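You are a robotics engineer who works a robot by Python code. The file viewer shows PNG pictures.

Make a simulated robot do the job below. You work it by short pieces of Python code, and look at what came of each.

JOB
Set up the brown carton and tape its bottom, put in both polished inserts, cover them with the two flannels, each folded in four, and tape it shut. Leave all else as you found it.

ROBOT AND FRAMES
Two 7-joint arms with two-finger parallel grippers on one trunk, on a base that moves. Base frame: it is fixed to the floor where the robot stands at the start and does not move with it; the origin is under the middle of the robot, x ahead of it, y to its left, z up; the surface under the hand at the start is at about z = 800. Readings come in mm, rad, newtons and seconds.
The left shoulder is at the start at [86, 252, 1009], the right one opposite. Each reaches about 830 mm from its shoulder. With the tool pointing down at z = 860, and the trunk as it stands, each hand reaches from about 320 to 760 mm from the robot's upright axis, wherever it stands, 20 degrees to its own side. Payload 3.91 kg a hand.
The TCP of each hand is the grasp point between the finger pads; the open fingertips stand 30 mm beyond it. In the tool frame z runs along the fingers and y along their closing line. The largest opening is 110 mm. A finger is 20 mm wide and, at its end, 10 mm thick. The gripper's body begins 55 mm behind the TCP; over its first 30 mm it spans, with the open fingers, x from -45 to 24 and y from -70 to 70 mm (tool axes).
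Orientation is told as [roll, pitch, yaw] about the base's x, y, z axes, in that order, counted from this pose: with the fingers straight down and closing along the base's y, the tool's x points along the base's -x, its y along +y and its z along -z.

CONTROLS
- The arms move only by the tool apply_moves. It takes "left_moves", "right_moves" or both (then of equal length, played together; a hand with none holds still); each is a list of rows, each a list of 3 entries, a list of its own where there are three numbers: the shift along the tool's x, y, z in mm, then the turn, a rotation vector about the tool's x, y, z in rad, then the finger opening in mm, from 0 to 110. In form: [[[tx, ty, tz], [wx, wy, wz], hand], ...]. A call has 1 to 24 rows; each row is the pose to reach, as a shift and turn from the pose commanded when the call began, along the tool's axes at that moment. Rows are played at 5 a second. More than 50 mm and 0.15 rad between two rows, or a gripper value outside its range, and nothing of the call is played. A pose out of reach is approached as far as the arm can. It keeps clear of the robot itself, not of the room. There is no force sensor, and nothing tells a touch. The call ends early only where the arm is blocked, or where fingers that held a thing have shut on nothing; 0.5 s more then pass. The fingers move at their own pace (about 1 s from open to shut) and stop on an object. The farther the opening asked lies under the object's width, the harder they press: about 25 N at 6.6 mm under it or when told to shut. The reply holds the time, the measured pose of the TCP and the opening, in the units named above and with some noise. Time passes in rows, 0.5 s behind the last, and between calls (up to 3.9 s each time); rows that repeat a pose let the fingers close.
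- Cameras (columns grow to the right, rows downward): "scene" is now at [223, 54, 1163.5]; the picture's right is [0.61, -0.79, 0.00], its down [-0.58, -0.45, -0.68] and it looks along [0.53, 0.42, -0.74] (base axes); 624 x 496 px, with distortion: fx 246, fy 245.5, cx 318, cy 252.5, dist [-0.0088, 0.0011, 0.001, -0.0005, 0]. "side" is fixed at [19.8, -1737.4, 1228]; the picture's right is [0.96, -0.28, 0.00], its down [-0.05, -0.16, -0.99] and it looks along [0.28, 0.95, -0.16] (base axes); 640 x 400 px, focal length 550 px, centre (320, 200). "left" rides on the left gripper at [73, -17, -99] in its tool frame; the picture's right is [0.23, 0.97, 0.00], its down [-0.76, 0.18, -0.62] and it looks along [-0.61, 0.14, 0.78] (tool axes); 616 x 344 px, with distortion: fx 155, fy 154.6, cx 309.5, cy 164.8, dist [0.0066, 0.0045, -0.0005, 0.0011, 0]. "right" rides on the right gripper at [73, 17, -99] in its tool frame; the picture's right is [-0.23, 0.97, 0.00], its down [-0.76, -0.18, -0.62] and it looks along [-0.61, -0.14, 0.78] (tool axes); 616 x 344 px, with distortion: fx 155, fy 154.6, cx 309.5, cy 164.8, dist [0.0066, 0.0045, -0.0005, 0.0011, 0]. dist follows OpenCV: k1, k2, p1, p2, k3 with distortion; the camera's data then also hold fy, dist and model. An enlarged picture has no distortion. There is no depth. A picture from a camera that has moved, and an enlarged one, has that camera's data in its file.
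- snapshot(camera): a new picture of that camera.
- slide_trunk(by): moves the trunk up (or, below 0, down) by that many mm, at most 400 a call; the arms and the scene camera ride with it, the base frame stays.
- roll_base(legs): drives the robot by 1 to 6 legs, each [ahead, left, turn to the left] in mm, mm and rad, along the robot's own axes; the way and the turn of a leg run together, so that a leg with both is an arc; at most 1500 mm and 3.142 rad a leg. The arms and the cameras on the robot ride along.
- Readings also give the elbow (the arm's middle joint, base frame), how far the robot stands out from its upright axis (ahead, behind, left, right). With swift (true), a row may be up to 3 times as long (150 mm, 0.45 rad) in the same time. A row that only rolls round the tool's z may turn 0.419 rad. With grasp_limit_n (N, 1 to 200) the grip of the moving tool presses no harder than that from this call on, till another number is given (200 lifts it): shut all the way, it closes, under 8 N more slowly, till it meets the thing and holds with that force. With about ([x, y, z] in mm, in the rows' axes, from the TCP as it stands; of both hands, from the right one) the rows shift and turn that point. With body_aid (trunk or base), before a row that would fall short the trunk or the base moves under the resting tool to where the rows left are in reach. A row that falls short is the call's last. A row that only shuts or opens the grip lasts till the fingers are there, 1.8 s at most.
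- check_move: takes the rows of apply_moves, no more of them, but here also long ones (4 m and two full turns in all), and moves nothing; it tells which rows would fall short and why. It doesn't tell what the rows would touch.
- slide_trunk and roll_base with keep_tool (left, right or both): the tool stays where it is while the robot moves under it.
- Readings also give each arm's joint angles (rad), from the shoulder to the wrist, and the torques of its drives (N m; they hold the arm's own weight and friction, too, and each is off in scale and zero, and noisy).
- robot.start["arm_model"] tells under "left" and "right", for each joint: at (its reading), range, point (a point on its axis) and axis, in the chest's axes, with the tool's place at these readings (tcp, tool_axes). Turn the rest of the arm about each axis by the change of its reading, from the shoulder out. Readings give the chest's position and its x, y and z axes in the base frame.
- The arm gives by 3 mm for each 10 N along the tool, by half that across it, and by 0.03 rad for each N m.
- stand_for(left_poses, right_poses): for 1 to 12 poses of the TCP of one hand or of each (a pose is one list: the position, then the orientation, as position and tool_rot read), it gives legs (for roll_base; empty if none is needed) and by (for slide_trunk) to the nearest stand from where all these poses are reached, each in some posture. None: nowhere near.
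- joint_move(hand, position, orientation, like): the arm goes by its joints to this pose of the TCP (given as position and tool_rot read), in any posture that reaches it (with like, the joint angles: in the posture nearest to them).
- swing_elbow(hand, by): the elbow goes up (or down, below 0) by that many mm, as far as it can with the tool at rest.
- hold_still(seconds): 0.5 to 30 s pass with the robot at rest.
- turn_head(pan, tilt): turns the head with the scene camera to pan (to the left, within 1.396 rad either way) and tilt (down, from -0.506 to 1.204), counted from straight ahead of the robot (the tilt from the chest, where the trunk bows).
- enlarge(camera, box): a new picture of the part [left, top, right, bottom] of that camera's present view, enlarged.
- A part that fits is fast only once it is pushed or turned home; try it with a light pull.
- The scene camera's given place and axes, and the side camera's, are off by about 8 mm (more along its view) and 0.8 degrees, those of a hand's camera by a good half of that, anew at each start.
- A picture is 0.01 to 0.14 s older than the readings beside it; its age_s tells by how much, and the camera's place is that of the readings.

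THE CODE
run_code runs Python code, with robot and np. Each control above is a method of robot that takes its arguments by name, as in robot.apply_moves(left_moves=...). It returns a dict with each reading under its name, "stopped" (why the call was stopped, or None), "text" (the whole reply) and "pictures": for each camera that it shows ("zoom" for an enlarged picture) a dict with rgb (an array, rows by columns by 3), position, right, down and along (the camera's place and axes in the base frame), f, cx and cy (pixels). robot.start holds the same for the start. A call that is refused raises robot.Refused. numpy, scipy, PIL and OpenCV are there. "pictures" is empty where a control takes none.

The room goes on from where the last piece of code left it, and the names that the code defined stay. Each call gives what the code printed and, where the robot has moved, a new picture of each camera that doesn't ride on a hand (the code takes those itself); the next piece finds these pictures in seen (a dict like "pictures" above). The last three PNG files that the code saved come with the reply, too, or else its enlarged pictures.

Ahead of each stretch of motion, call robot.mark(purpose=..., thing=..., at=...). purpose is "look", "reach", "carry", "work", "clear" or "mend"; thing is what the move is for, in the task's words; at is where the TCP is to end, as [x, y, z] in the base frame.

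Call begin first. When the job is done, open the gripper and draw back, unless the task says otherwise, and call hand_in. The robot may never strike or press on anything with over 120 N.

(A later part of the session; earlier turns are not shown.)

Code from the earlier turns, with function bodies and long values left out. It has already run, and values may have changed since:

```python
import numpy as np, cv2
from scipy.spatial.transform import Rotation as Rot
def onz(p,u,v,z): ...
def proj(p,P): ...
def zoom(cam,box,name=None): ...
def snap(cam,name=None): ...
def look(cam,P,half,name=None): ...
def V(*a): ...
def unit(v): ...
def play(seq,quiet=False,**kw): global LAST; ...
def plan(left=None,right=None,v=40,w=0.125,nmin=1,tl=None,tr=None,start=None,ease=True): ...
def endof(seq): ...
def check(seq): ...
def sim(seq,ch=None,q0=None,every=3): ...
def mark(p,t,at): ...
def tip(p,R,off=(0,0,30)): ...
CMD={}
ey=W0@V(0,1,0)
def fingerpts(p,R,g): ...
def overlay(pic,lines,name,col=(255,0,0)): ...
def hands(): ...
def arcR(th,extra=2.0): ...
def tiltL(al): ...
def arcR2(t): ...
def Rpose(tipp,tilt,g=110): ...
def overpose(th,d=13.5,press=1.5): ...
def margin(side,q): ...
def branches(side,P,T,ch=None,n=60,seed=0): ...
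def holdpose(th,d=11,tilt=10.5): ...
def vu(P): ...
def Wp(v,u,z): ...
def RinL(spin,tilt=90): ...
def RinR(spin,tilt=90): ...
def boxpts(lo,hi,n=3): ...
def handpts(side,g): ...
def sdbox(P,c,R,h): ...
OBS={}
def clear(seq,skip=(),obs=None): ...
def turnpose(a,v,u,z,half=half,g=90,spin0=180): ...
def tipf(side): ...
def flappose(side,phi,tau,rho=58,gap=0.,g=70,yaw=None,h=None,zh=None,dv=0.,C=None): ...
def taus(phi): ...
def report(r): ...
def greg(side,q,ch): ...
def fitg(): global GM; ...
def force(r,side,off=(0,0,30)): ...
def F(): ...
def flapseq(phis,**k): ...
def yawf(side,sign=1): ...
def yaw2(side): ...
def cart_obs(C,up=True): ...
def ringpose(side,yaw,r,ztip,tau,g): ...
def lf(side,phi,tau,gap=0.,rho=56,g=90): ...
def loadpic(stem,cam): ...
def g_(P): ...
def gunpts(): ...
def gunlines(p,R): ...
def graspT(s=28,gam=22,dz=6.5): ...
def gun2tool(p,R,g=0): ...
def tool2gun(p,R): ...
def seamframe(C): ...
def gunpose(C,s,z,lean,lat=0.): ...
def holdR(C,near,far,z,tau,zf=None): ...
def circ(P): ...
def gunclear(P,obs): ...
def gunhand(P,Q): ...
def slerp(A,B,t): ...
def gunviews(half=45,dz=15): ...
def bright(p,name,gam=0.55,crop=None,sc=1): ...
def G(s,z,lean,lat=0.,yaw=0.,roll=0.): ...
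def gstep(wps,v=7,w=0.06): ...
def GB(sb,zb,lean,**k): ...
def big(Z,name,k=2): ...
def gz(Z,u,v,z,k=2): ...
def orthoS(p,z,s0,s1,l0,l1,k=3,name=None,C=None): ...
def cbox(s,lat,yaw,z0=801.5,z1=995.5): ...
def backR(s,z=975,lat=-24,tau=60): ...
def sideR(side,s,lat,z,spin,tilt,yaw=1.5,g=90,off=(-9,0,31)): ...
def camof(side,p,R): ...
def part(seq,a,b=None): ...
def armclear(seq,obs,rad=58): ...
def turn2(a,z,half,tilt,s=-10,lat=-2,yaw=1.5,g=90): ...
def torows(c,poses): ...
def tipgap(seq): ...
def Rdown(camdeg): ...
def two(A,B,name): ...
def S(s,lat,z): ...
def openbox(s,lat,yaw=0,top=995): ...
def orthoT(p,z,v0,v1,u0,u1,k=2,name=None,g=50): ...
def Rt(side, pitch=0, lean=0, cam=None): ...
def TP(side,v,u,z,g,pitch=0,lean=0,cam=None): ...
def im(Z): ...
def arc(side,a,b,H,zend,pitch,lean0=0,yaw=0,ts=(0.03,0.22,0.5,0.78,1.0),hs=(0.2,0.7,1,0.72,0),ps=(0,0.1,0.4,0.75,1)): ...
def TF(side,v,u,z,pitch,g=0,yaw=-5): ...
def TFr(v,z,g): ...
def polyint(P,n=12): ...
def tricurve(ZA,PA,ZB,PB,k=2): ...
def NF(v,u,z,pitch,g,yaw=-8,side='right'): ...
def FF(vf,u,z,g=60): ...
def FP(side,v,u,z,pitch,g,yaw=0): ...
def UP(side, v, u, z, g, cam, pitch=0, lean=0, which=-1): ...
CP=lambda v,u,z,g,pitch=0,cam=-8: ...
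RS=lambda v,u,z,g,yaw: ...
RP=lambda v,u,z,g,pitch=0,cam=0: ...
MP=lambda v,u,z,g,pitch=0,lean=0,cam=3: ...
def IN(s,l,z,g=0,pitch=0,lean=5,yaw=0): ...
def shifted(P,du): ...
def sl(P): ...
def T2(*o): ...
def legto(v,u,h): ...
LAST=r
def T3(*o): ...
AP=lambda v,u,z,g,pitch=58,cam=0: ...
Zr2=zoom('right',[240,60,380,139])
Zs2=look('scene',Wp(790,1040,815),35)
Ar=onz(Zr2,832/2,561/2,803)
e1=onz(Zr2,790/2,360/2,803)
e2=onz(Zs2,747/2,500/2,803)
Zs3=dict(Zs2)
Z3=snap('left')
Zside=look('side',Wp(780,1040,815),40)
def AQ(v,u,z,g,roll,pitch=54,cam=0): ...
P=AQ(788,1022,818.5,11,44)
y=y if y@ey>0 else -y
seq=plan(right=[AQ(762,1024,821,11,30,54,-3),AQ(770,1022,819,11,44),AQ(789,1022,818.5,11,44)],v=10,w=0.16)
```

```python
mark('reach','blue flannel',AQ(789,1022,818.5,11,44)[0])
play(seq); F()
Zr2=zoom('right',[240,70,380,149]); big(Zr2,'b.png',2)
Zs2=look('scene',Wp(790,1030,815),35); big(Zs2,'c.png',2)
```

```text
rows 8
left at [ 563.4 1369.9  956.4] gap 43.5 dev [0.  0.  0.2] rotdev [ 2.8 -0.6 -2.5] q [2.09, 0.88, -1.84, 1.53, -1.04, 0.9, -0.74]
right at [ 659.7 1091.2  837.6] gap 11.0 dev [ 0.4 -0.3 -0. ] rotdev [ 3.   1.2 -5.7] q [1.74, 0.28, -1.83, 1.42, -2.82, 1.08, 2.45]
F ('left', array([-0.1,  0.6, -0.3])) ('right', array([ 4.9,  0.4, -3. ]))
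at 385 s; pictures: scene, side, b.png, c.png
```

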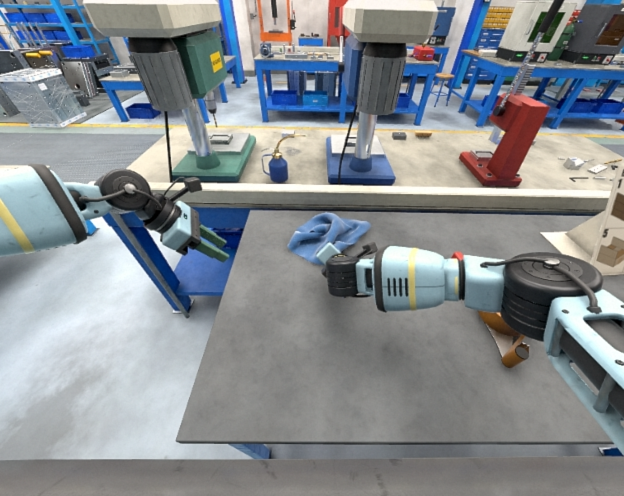

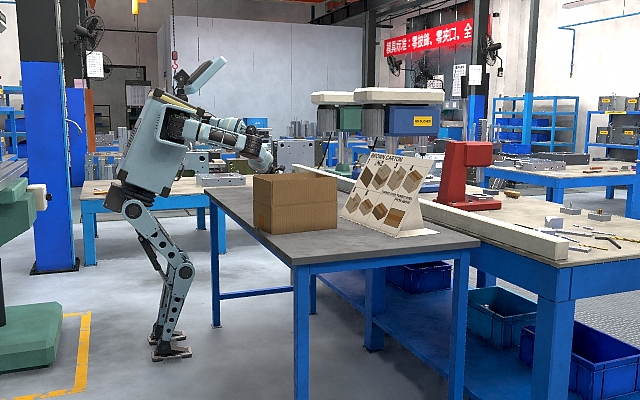

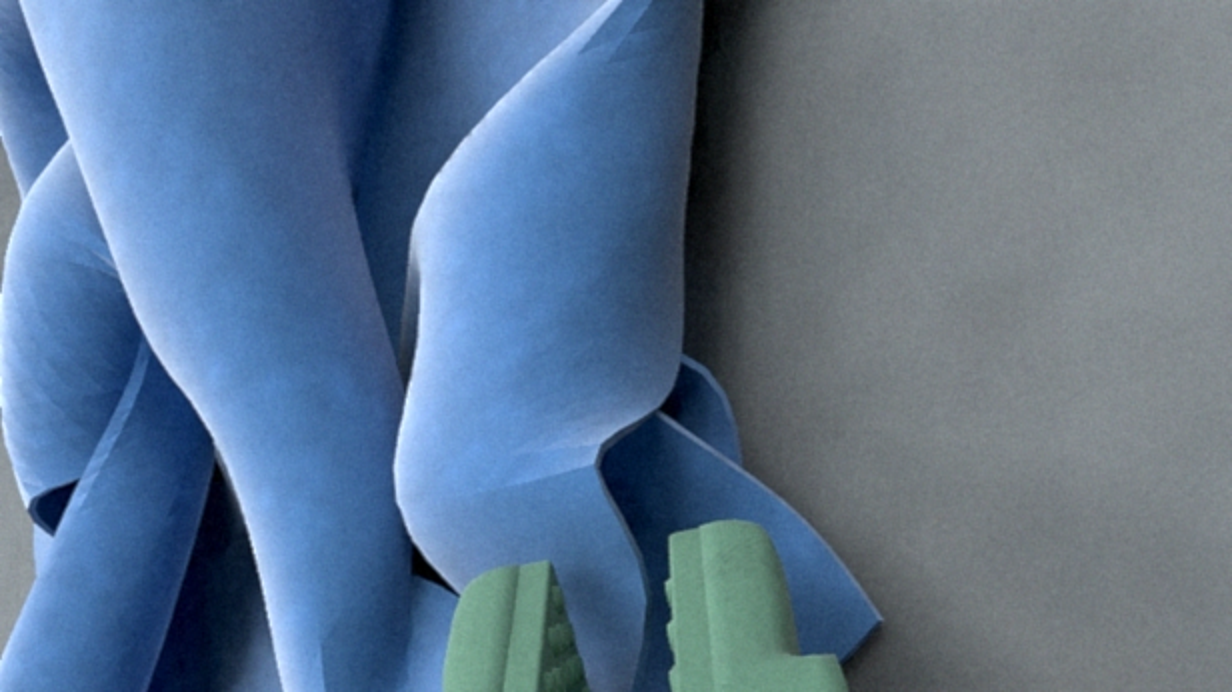

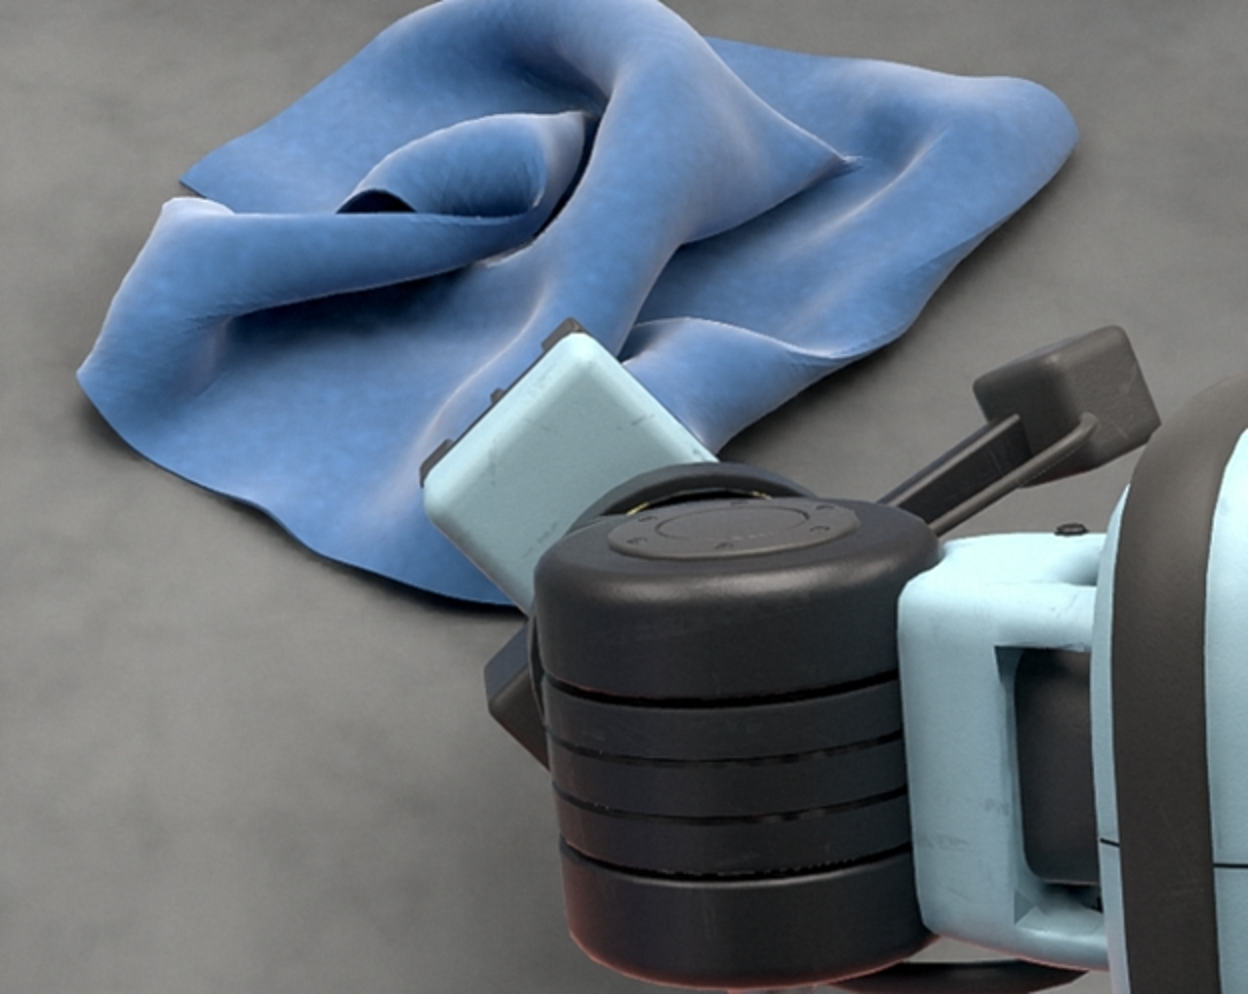

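```python
play({'right':[AQ(791,1022,818,11,44),AQ(792,1022,818,6,44)]+[AQ(792,1022,818,0,44)]*4})
Zr2=zoom('right',[240,70,380,149]); big(Zr2,'b.png',2)
```

```text
rows 6
left at [ 563.4 1370.   956.4] gap 43.5 dev [0.  0.1 0.2] rotdev [ 2.8 -0.6 -2.5] q [2.09, 0.88, -1.84, 1.53, -1.04, 0.9, -0.74]
right at [ 662.1 1091.7  837.9] gap 1.8 dev [-0.2 -0.1  0.8] rotdev [ 2.5  1.9 -4.3] q [1.74, 0.27, -1.83, 1.41, -2.81, 1.08, 2.45]
at 386 s; pictures: scene, side, b.png
```

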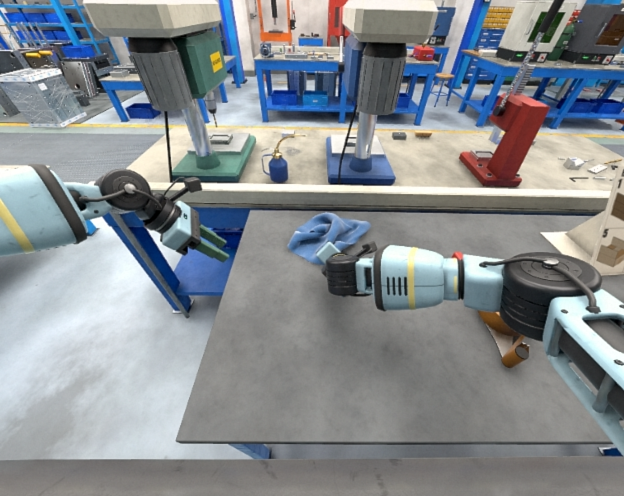

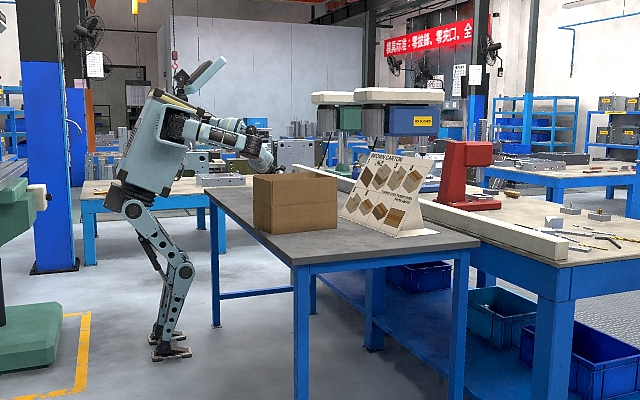

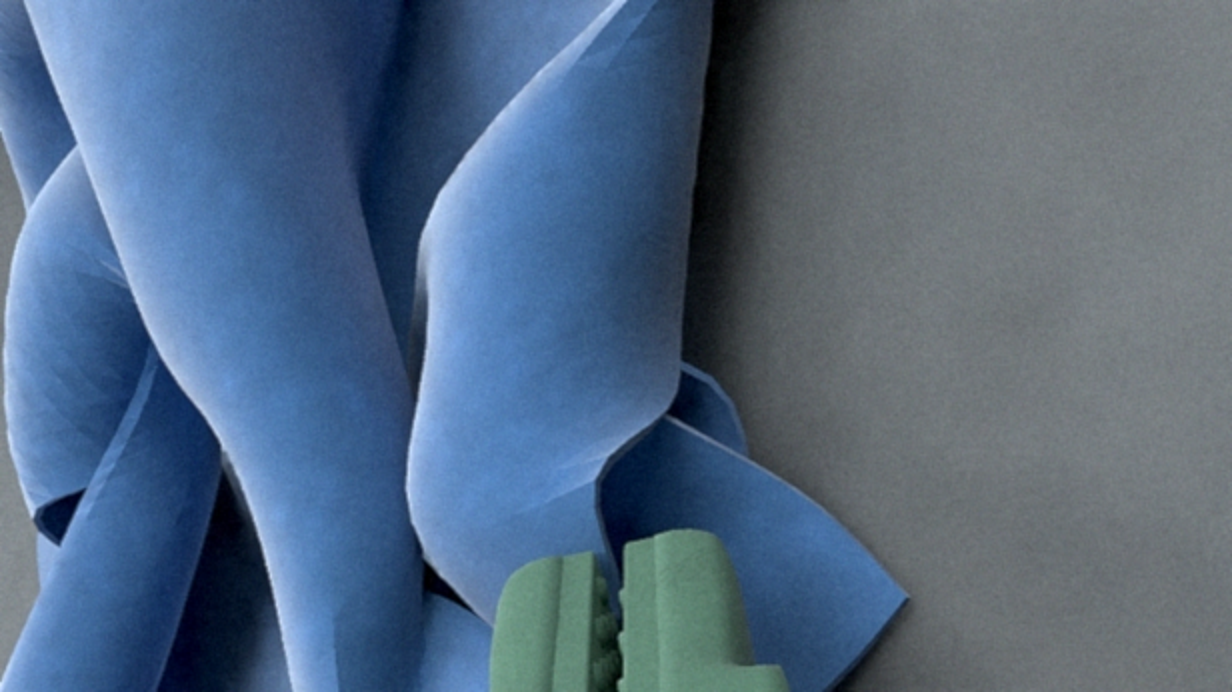

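```python
HP=TP('right',660,990,1245,0,40,0,90)
mark('carry','blue flannel',HP[0])
seq=plan(right=[AQ(790,1022,880,0,25,52),TP('right',750,1010,1040,0,45,0,35),HP],v=38,w=0.13)
sim(seq,every=4); check(seq); clear({'right':seq['right'],'left':[CMD['left']]*len(seq['right'])},obs={'table':OBS['table']})
```

```text
right 0 p [ 662. 1092.  851.] err 0 0.00 [1.75, 0.29, -1.8, 1.43, -2.79, 1.1, 2.33] elbow [ 407.  805. 1068.] wrist [ 510. 1077.  964.]
right 4 p [ 657. 1090.  938.] err 0 0.00 [1.93, 0.34, -1.76, 1.57, -2.57, 1.19, 1.75] elbow [ 416.  790. 1126.] wrist [ 510. 1076. 1058.]
right 8 p [ 641. 1083. 1008.] err 0 0.00 [2.1, 0.38, -1.75, 1.67, -2.34, 1.25, 1.2] elbow [ 414.  776. 1181.] wrist [ 501. 1068. 1136.]
right 12 p [ 614. 1072. 1099.] err 0 0.00 [2.29, 0.42, -1.68, 1.73, -2.07, 1.36, 0.62] elbow [ 401.  762. 1240.] wrist [ 483. 1060. 1236.]
right 16 p [ 570. 1057. 1205.] err 0 0.00 [2.47, 0.45, -1.56, 1.76, -1.82, 1.52, 0.04] elbow [ 377.  749. 1295.] wrist [ 445. 1045. 1347.]
right 19 p [ 539. 1048. 1270.] err 0 0.00 [2.57, 0.45, -1.47, 1.71, -1.69, 1.63, -0.32] elbow [ 360.  747. 1324.] wrist [ 418. 1036. 1415.]
right 20 every row is in reach
right {'table/f': (21, 0), 'table/body': (32, 0)}
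left {}
hand-hand 179 2
at 386 s; pictures: scene, side
```

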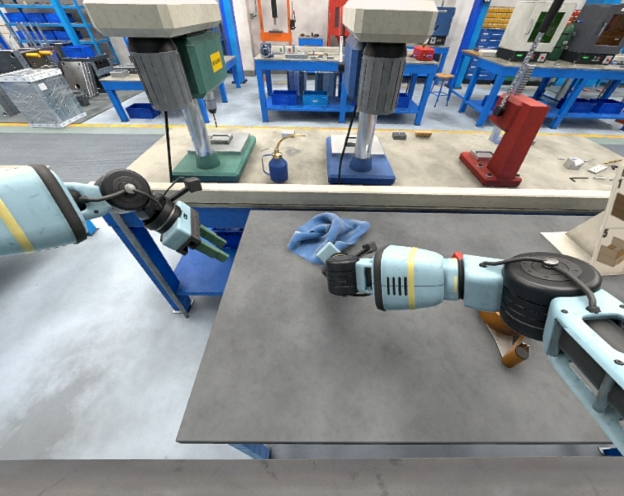

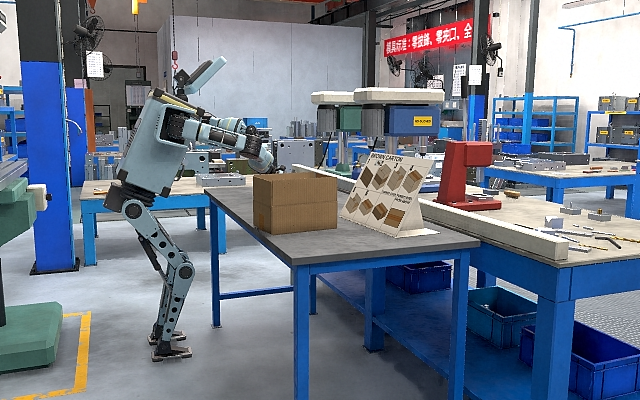

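```python
HP=TP('right',650,990,1245,0,24,0,90)
mark('carry','blue flannel',HP[0])
seq=plan(right=[AQ(790,1022,880,0,25,52),TP('right',750,1010,1040,0,40,0,35),HP],v=38,w=0.13)
play(seq)
Zs=look('scene',Wp(660,1000,1000),240); big(Zs,'a.png',2)
Zside=look('side',Wp(650,1000,1060),220); big(Zside,'b.png',2)
Zr=zoom('right',[130,0,490,202]); big(Zr,'c.png',2)
```

```text
rows 20
left at [ 563.3 1370.   955.9] gap 43.5 dev [-0.1  0.1 -0.3] rotdev [ 3.7 -0.1 -2.5] q [2.09, 0.88, -1.84, 1.53, -1.04, 0.9, -0.74]
right at [ 536.5 1046.8 1274.3] gap 1.8 dev [-0.6 -0.6 -0.4] rotdev [1.8 2.1 0.1] q [2.7, 0.38, -1.65, 1.47, -1.31, 1.62, -0.48]
at 393 s; pictures: scene, side, a.png, b.png, c.png
```

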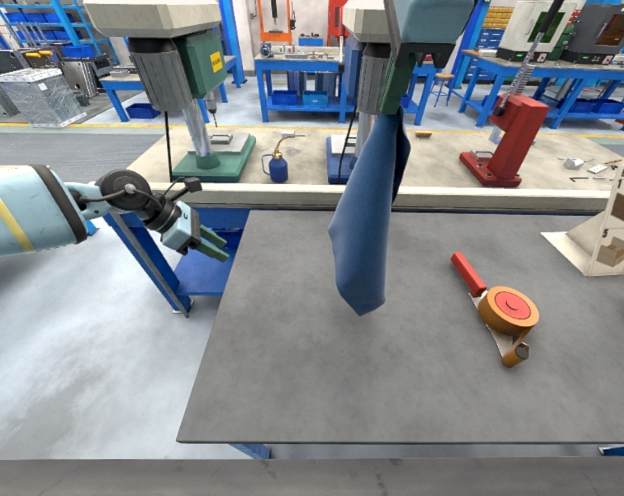

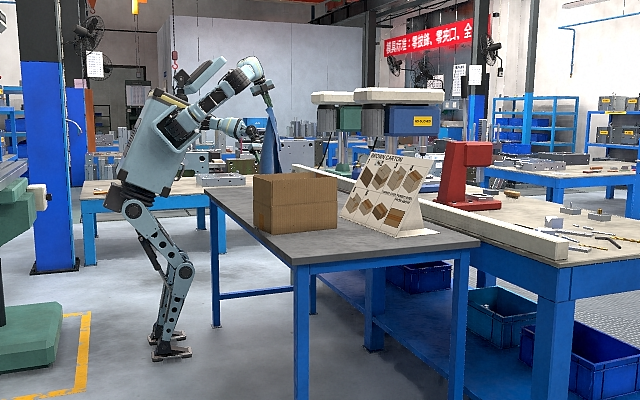

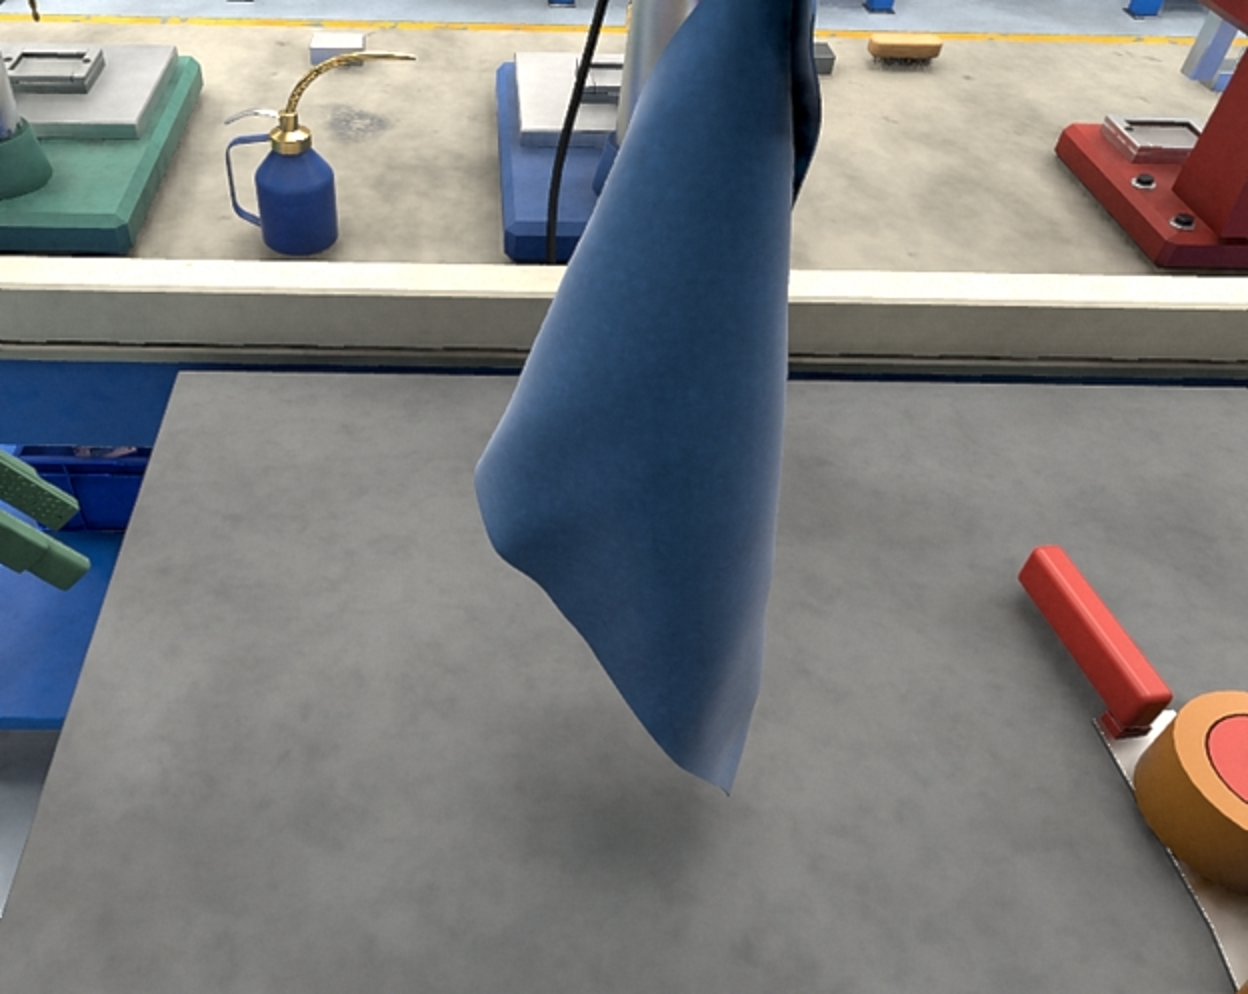

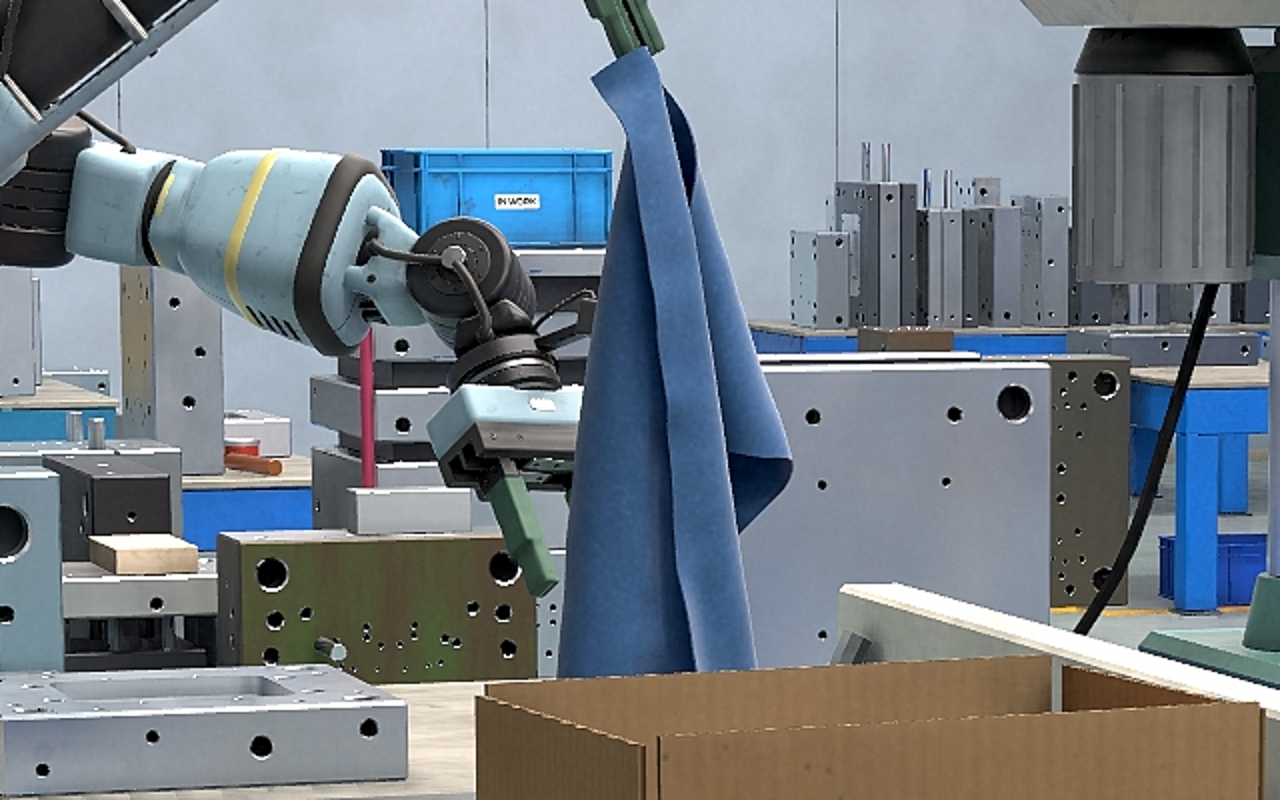

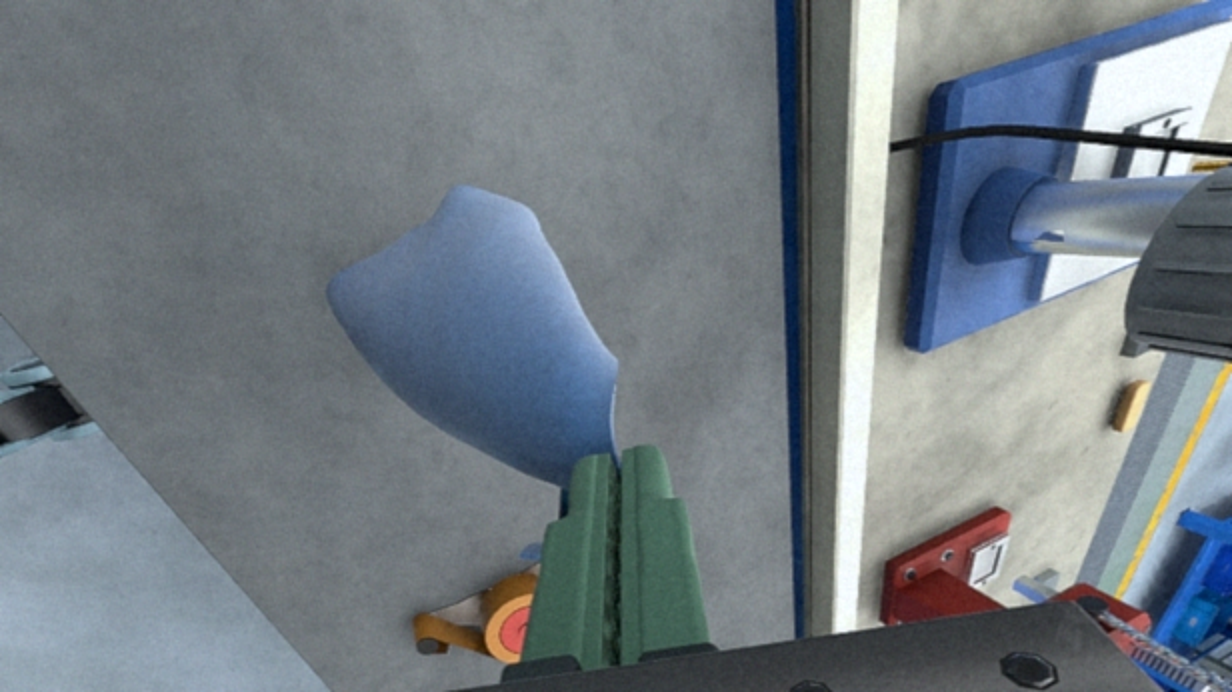

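```python
Pq=Wp(640,985,1215)
Zs2=look('scene',Pq,50); Zd2=look('side',Pq,50)
big(Zs2,'a.png',2); big(Zd2,'b.png',2)
tp=CMD['right'][0]+CMD['right'][1][:,2]*32.5
print(proj(Zs2,tp)*2,proj(Zd2,tp)*2)
```

```text
[[621.2 184.1]] [[666.7 332.9]]
at 398 s; pictures: a.png, b.png
```

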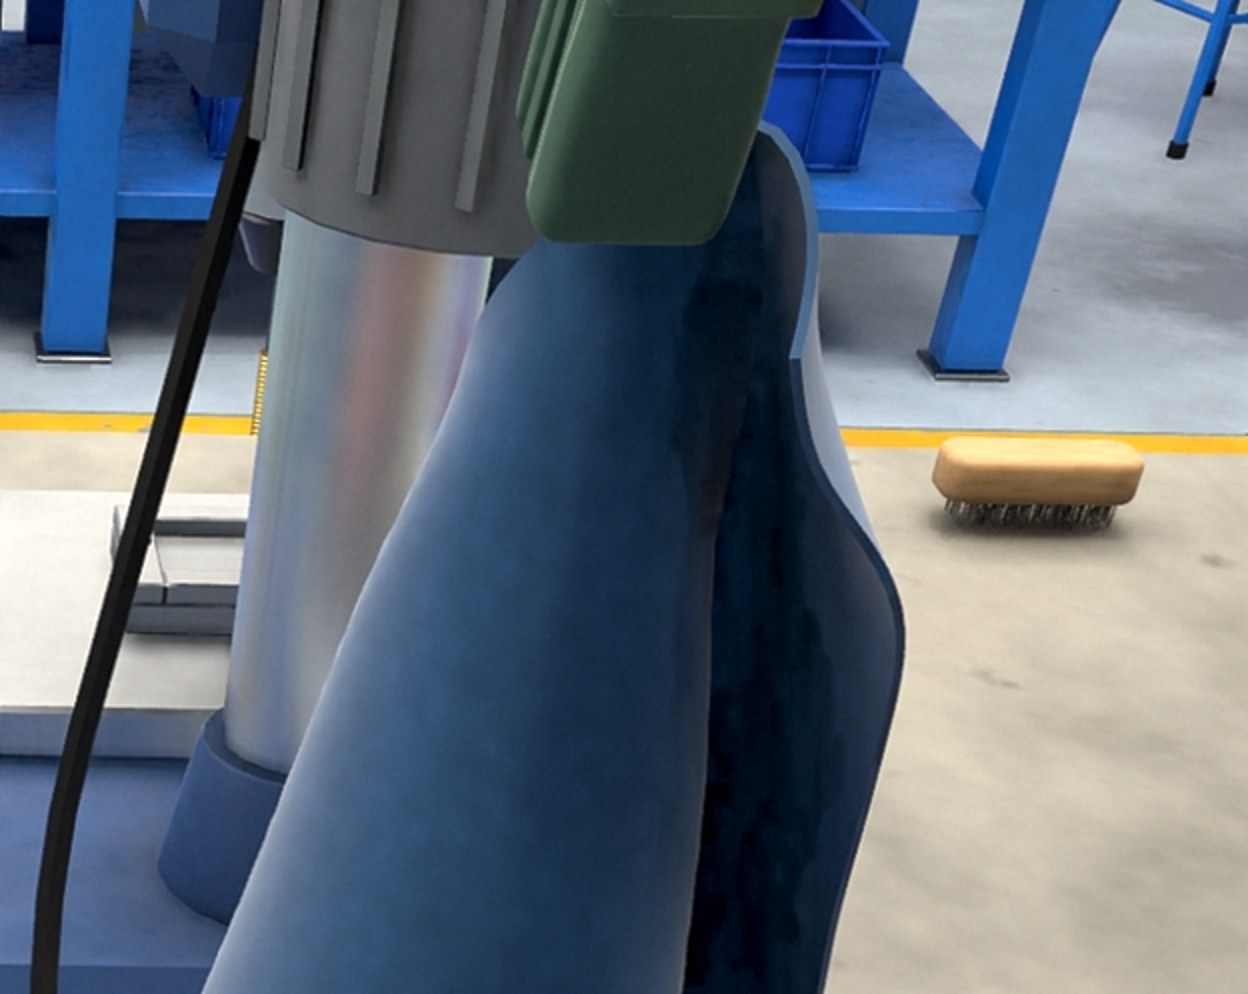

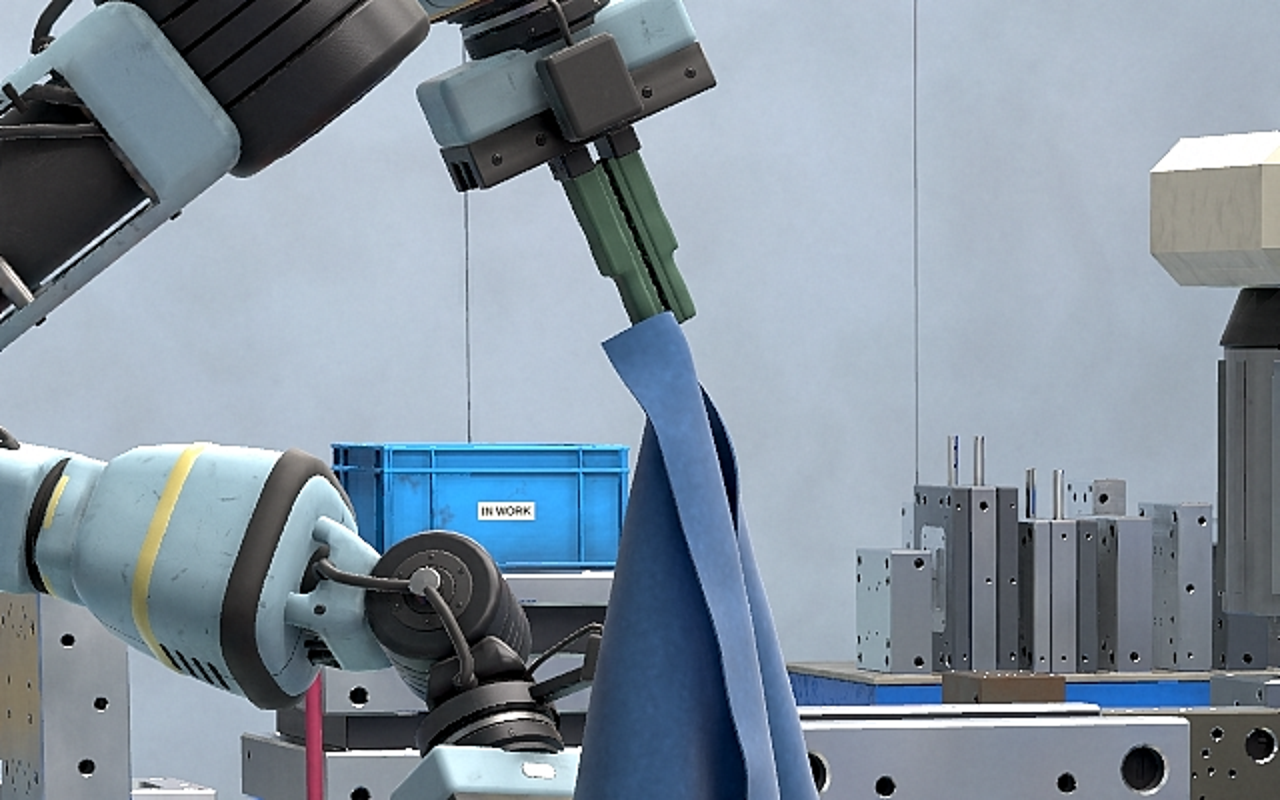

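```python
o=V(6,-20); o2=V(-3,6)
def T4(a,b): return T3((Zs2,*(V(*a)+o)),(Zd2,*(V(*b)+o2)))
print('tip',vu(tp)); print('A',T4((796,358),(603,343))); print('e1',T4((812,465),(622,380))); print('e2',T4((870,555),(645,412))); print('e3',T4((903,640),(655,440))); print('top',T4((805,170),(672,312)))
def Rax(zdir,xdir):
    z=unit(Wp(*zdir)); x=Wp(*xdir); x=unit(x-z*(x@z)); return np.array([x,np.cross(z,x),z]).T
def PX(v,u,z,zdir,xdir,g): R=Rax(zdir,xdir); return [tip(Wp(v,u,z),R,(0,0,32.5)),R,g]
for xd in ((0,0,-1),(0,0,1)):
    Pg=PX(635,972,1222,(1,-0.15,0.15),xd,20); Pp=PX(585,982,1215,(1,-0.15,0.15),xd,20)
    mid=PX(600,1170,1080,(0.7,-0.6,-0.4),(0.5,0.0,-0.5) if xd[2]<0 else (0.3,-0.5,1),30)
    seq=plan(left=[mid,Pp,Pg]); print(xd); sim(seq,every=6)
    clear({'left':seq['left'],'right':[CMD['right']]*len(seq['left'])},obs={'table':OBS['table']})
```

```text
tip [ 650.  990. 1245.]
A (array([ 617.2,  976.6, 1238.9]), [0.8, 0.8])
e1 (array([ 623.7,  969.9, 1224.8]), [2.1, 2.1])
e2 (array([ 630.5,  958.4, 1212.2]), [2.8, 2.8])
e3 (array([ 632.8,  951. , 1201.2]), [3.3, 3.3])
top (array([ 645.5,  971.3, 1250.4]), [0.7, 0.7])
(0, 0, -1)
left 0 p [ 560. 1370.  957.] err 0 0.00 [2.06, 0.9, -1.79, 1.55, -1.07, 0.9, -0.65] elbow [ 239. 1605. 1162.] wrist [ 514. 1475. 1109.]
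left 6 p [ 528. 1362.  973.] err 0 0.00 [1.91, 1.06, -1.58, 1.8, -1.28, 0.79, 0.24] elbow [ 195. 1633. 1137.] wrist [ 458. 1473. 1110.]
left 12 p [ 500. 1342.  997.] err 0 0.00 [1.79, 1.15, -1.43, 2.05, -1.61, 0.71, 1.3] elbow [ 166. 1646. 1126.] wrist [ 404. 1449. 1121.]
left 18 p [ 471. 1296. 1043.] err 0 0.00 [1.61, 1.11, -1.14, 2.3, -2.07, 0.84, 2.49] elbow [ 170. 1641. 1101.] wrist [ 348. 1394. 1150.]
left 24 p [ 457. 1189. 1125.] err 0 0.00 [1.03, 0.25, -0.49, 2.48, -2.76, 1.43, 2.89] elbow [ 233. 1428.  901.] wrist [ 296. 1281. 1165.]
left 25 p [ 456. 1169. 1135.] err 8 0.09 [0.93, 0.02, -0.38, 2.46, -2.79, 1.45, 2.72] elbow [ 220. 1355.  877.] wrist [ 299. 1276. 1165.]
left 26 p [ 456. 1149. 1146.] err 17 0.18 [0.87, -0.09, -0.35, 2.46, -2.79, 1.39, 2.67] elbow [ 204. 1316.  868.] wrist [ 299. 1272. 1159.]
left 27 p [ 455. 1129. 1156.] err 23 0.27 [0.84, -0.16, -0.35, 2.42, -2.79, 1.29, 2.67] elbow [ 196. 1293.  867.] wrist [ 308. 1260. 1152.]
left 28 p [ 455. 1108. 1167.] err 31 0.36 [0.74, -0.25, -0.35, 2.38, -2.78, 1.12, 2.58] elbow [ 168. 1259.  860.] wrist [ 313. 1246. 1132.]
left 29 p [ 455. 1087. 1178.] err 40 0.44 [0.56, -0.37, -0.4, 2.31, -2.73, 0.79, 2.36] elbow [ 114. 1215.  856.] wrist [ 315. 1214. 1091.]
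left 30 p [ 455. 1065. 1190.] err 55 0.56 [0.42, -0.37, -0.56, 2.14, -2.44, 0.19, 1.95] elbow [  70. 1207.  851.] wrist [ 314. 1147. 1030.]
left 33 p [ 505. 1031. 1217.] err 0 0.00 [1.25, -0.31, -0.93, 1.94, -0.72, -1.39, 0.65] elbow [ 284. 1240.  956.] wrist [ 317. 1041. 1189.]
left {}
right {}
hand-hand 13 33
(0, 0, 1)
left 0 p [ 549. 1359.  971.] err 0 0.00 [2.08, 0.95, -1.79, 1.66, -1.13, 0.83, -0.63] elbow [ 227. 1613. 1166.] wrist [ 494. 1465. 1118.]
left 6 p [ 458. 1217. 1109.] err 0 0.00 [1.85, 0.92, -1.33, 2.46, -2.61, 1.0, 0.99] elbow [ 234. 1607. 1127.] wrist [ 304. 1310. 1172.]
left 8 p [ 456. 1159. 1143.] err 29 0.10 [2.45, 0.65, -1.87, 2.46, -2.77, 1.26, 1.66] elbow [ 276. 1543. 1269.] wrist [ 289. 1245. 1190.]
left 12 p [ 454. 1038. 1209.] err 0 0.00 [2.6, -0.09, -1.87, 2.09, -2.72, 1.85, 2.11] elbow [ 317. 1311. 1334.] wrist [ 267. 1047. 1181.]
left 14 p [ 505. 1031. 1217.] err 0 0.00 [2.54, -0.06, -1.88, 1.94, -2.8, 1.71, 2.03] elbow [ 328. 1321. 1317.] wrist [ 317. 1041. 1189.]
left {}
right {}
hand-hand 13 14
at 398 s; pictures: none, as the robot has not moved
```

```python
Zs=look('scene',Wp(660,1000,900),130); big(Zs,'a.png',2)
Z3=snap('left'); big(Z3,'b.png',2)
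Zr=zoom('right',[230,100,350,167]); big(Zr,'c.png',2)
```

```text
at 398 s; pictures: a.png, b.png, c.png
```

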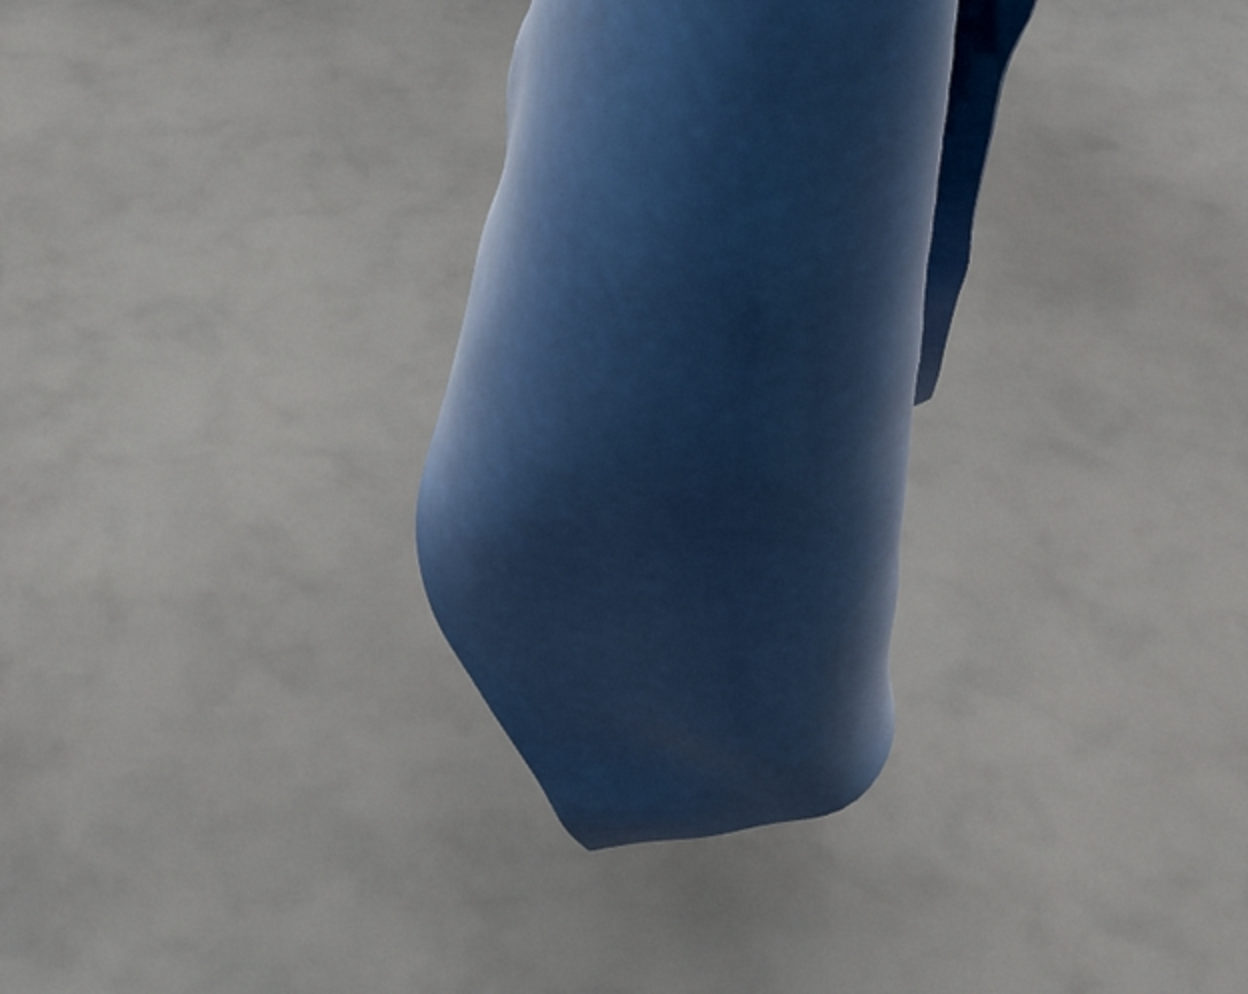

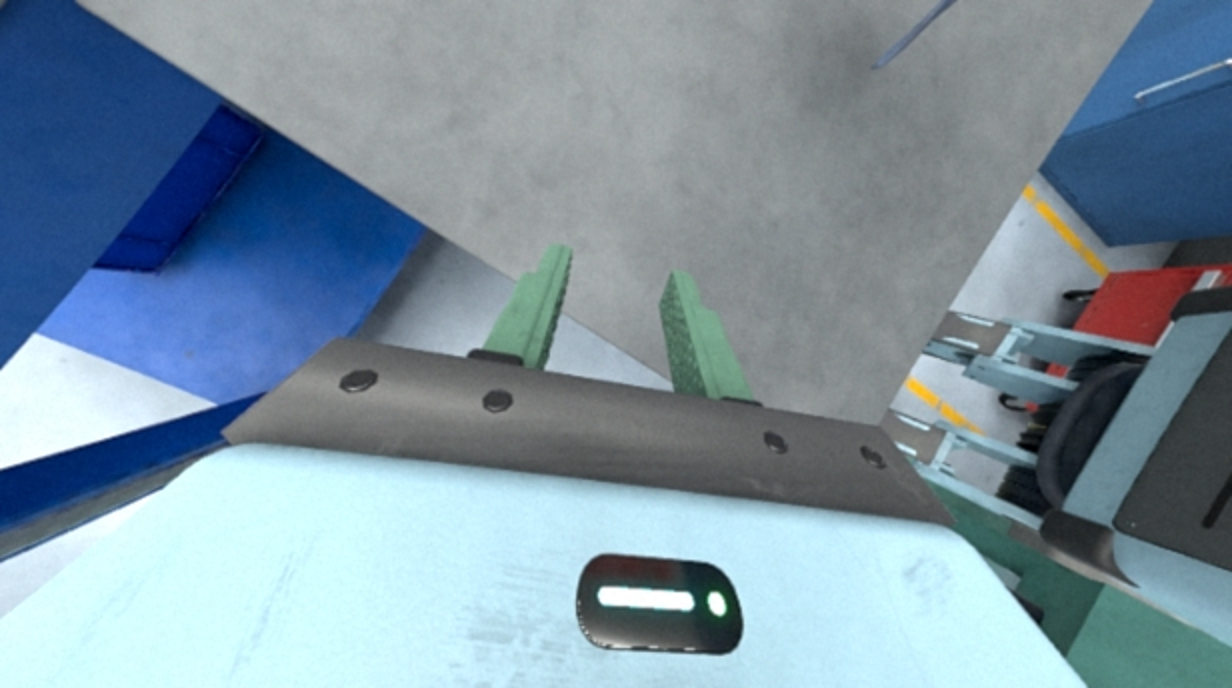

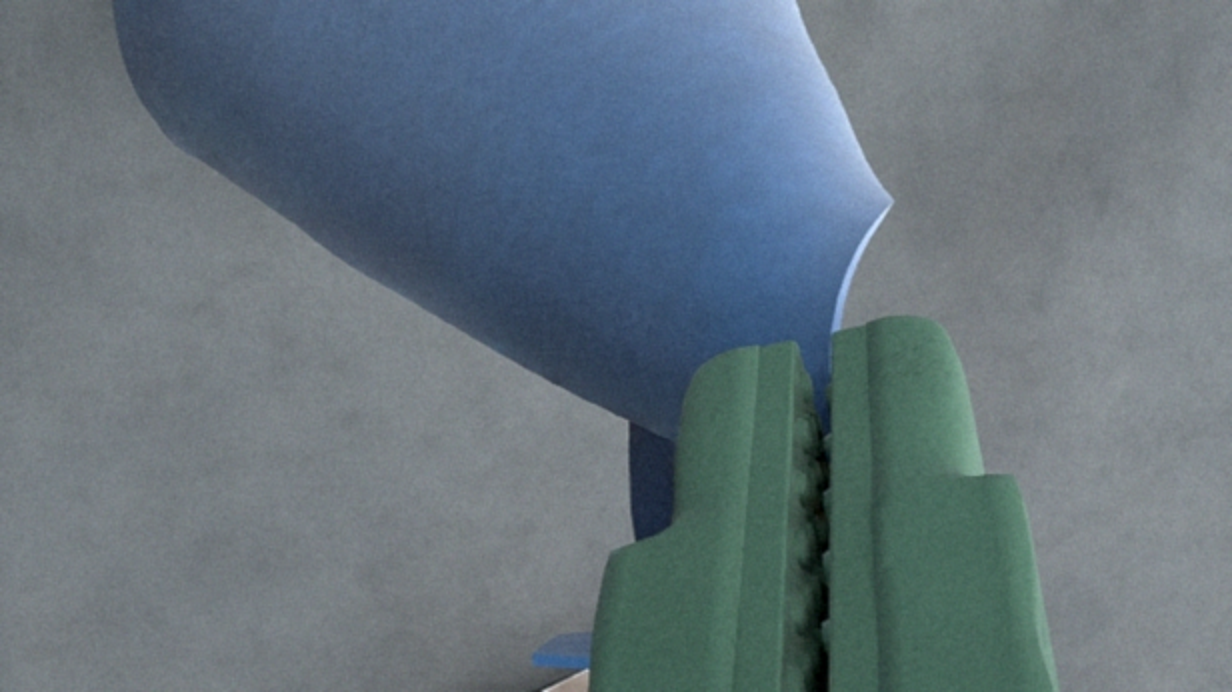

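```python
Zl=zoom('left',[400,0,500,56]); big(Zl,'b.png',2)
Zs3=dict(Zs); Zs3['position']=np.array(Zs['position'])+Wp(-1,-9,0)
print('G',T3((Zs3,590,850),(Z3,875,68)))
Zd2=look('side',Wp(620,1000,900),50); big(Zd2,'a.png',2)
```

```text
G (array([597.8, 997.2, 835.5]), [3.4, 3.4])
at 398 s; pictures: b.png, a.png
```

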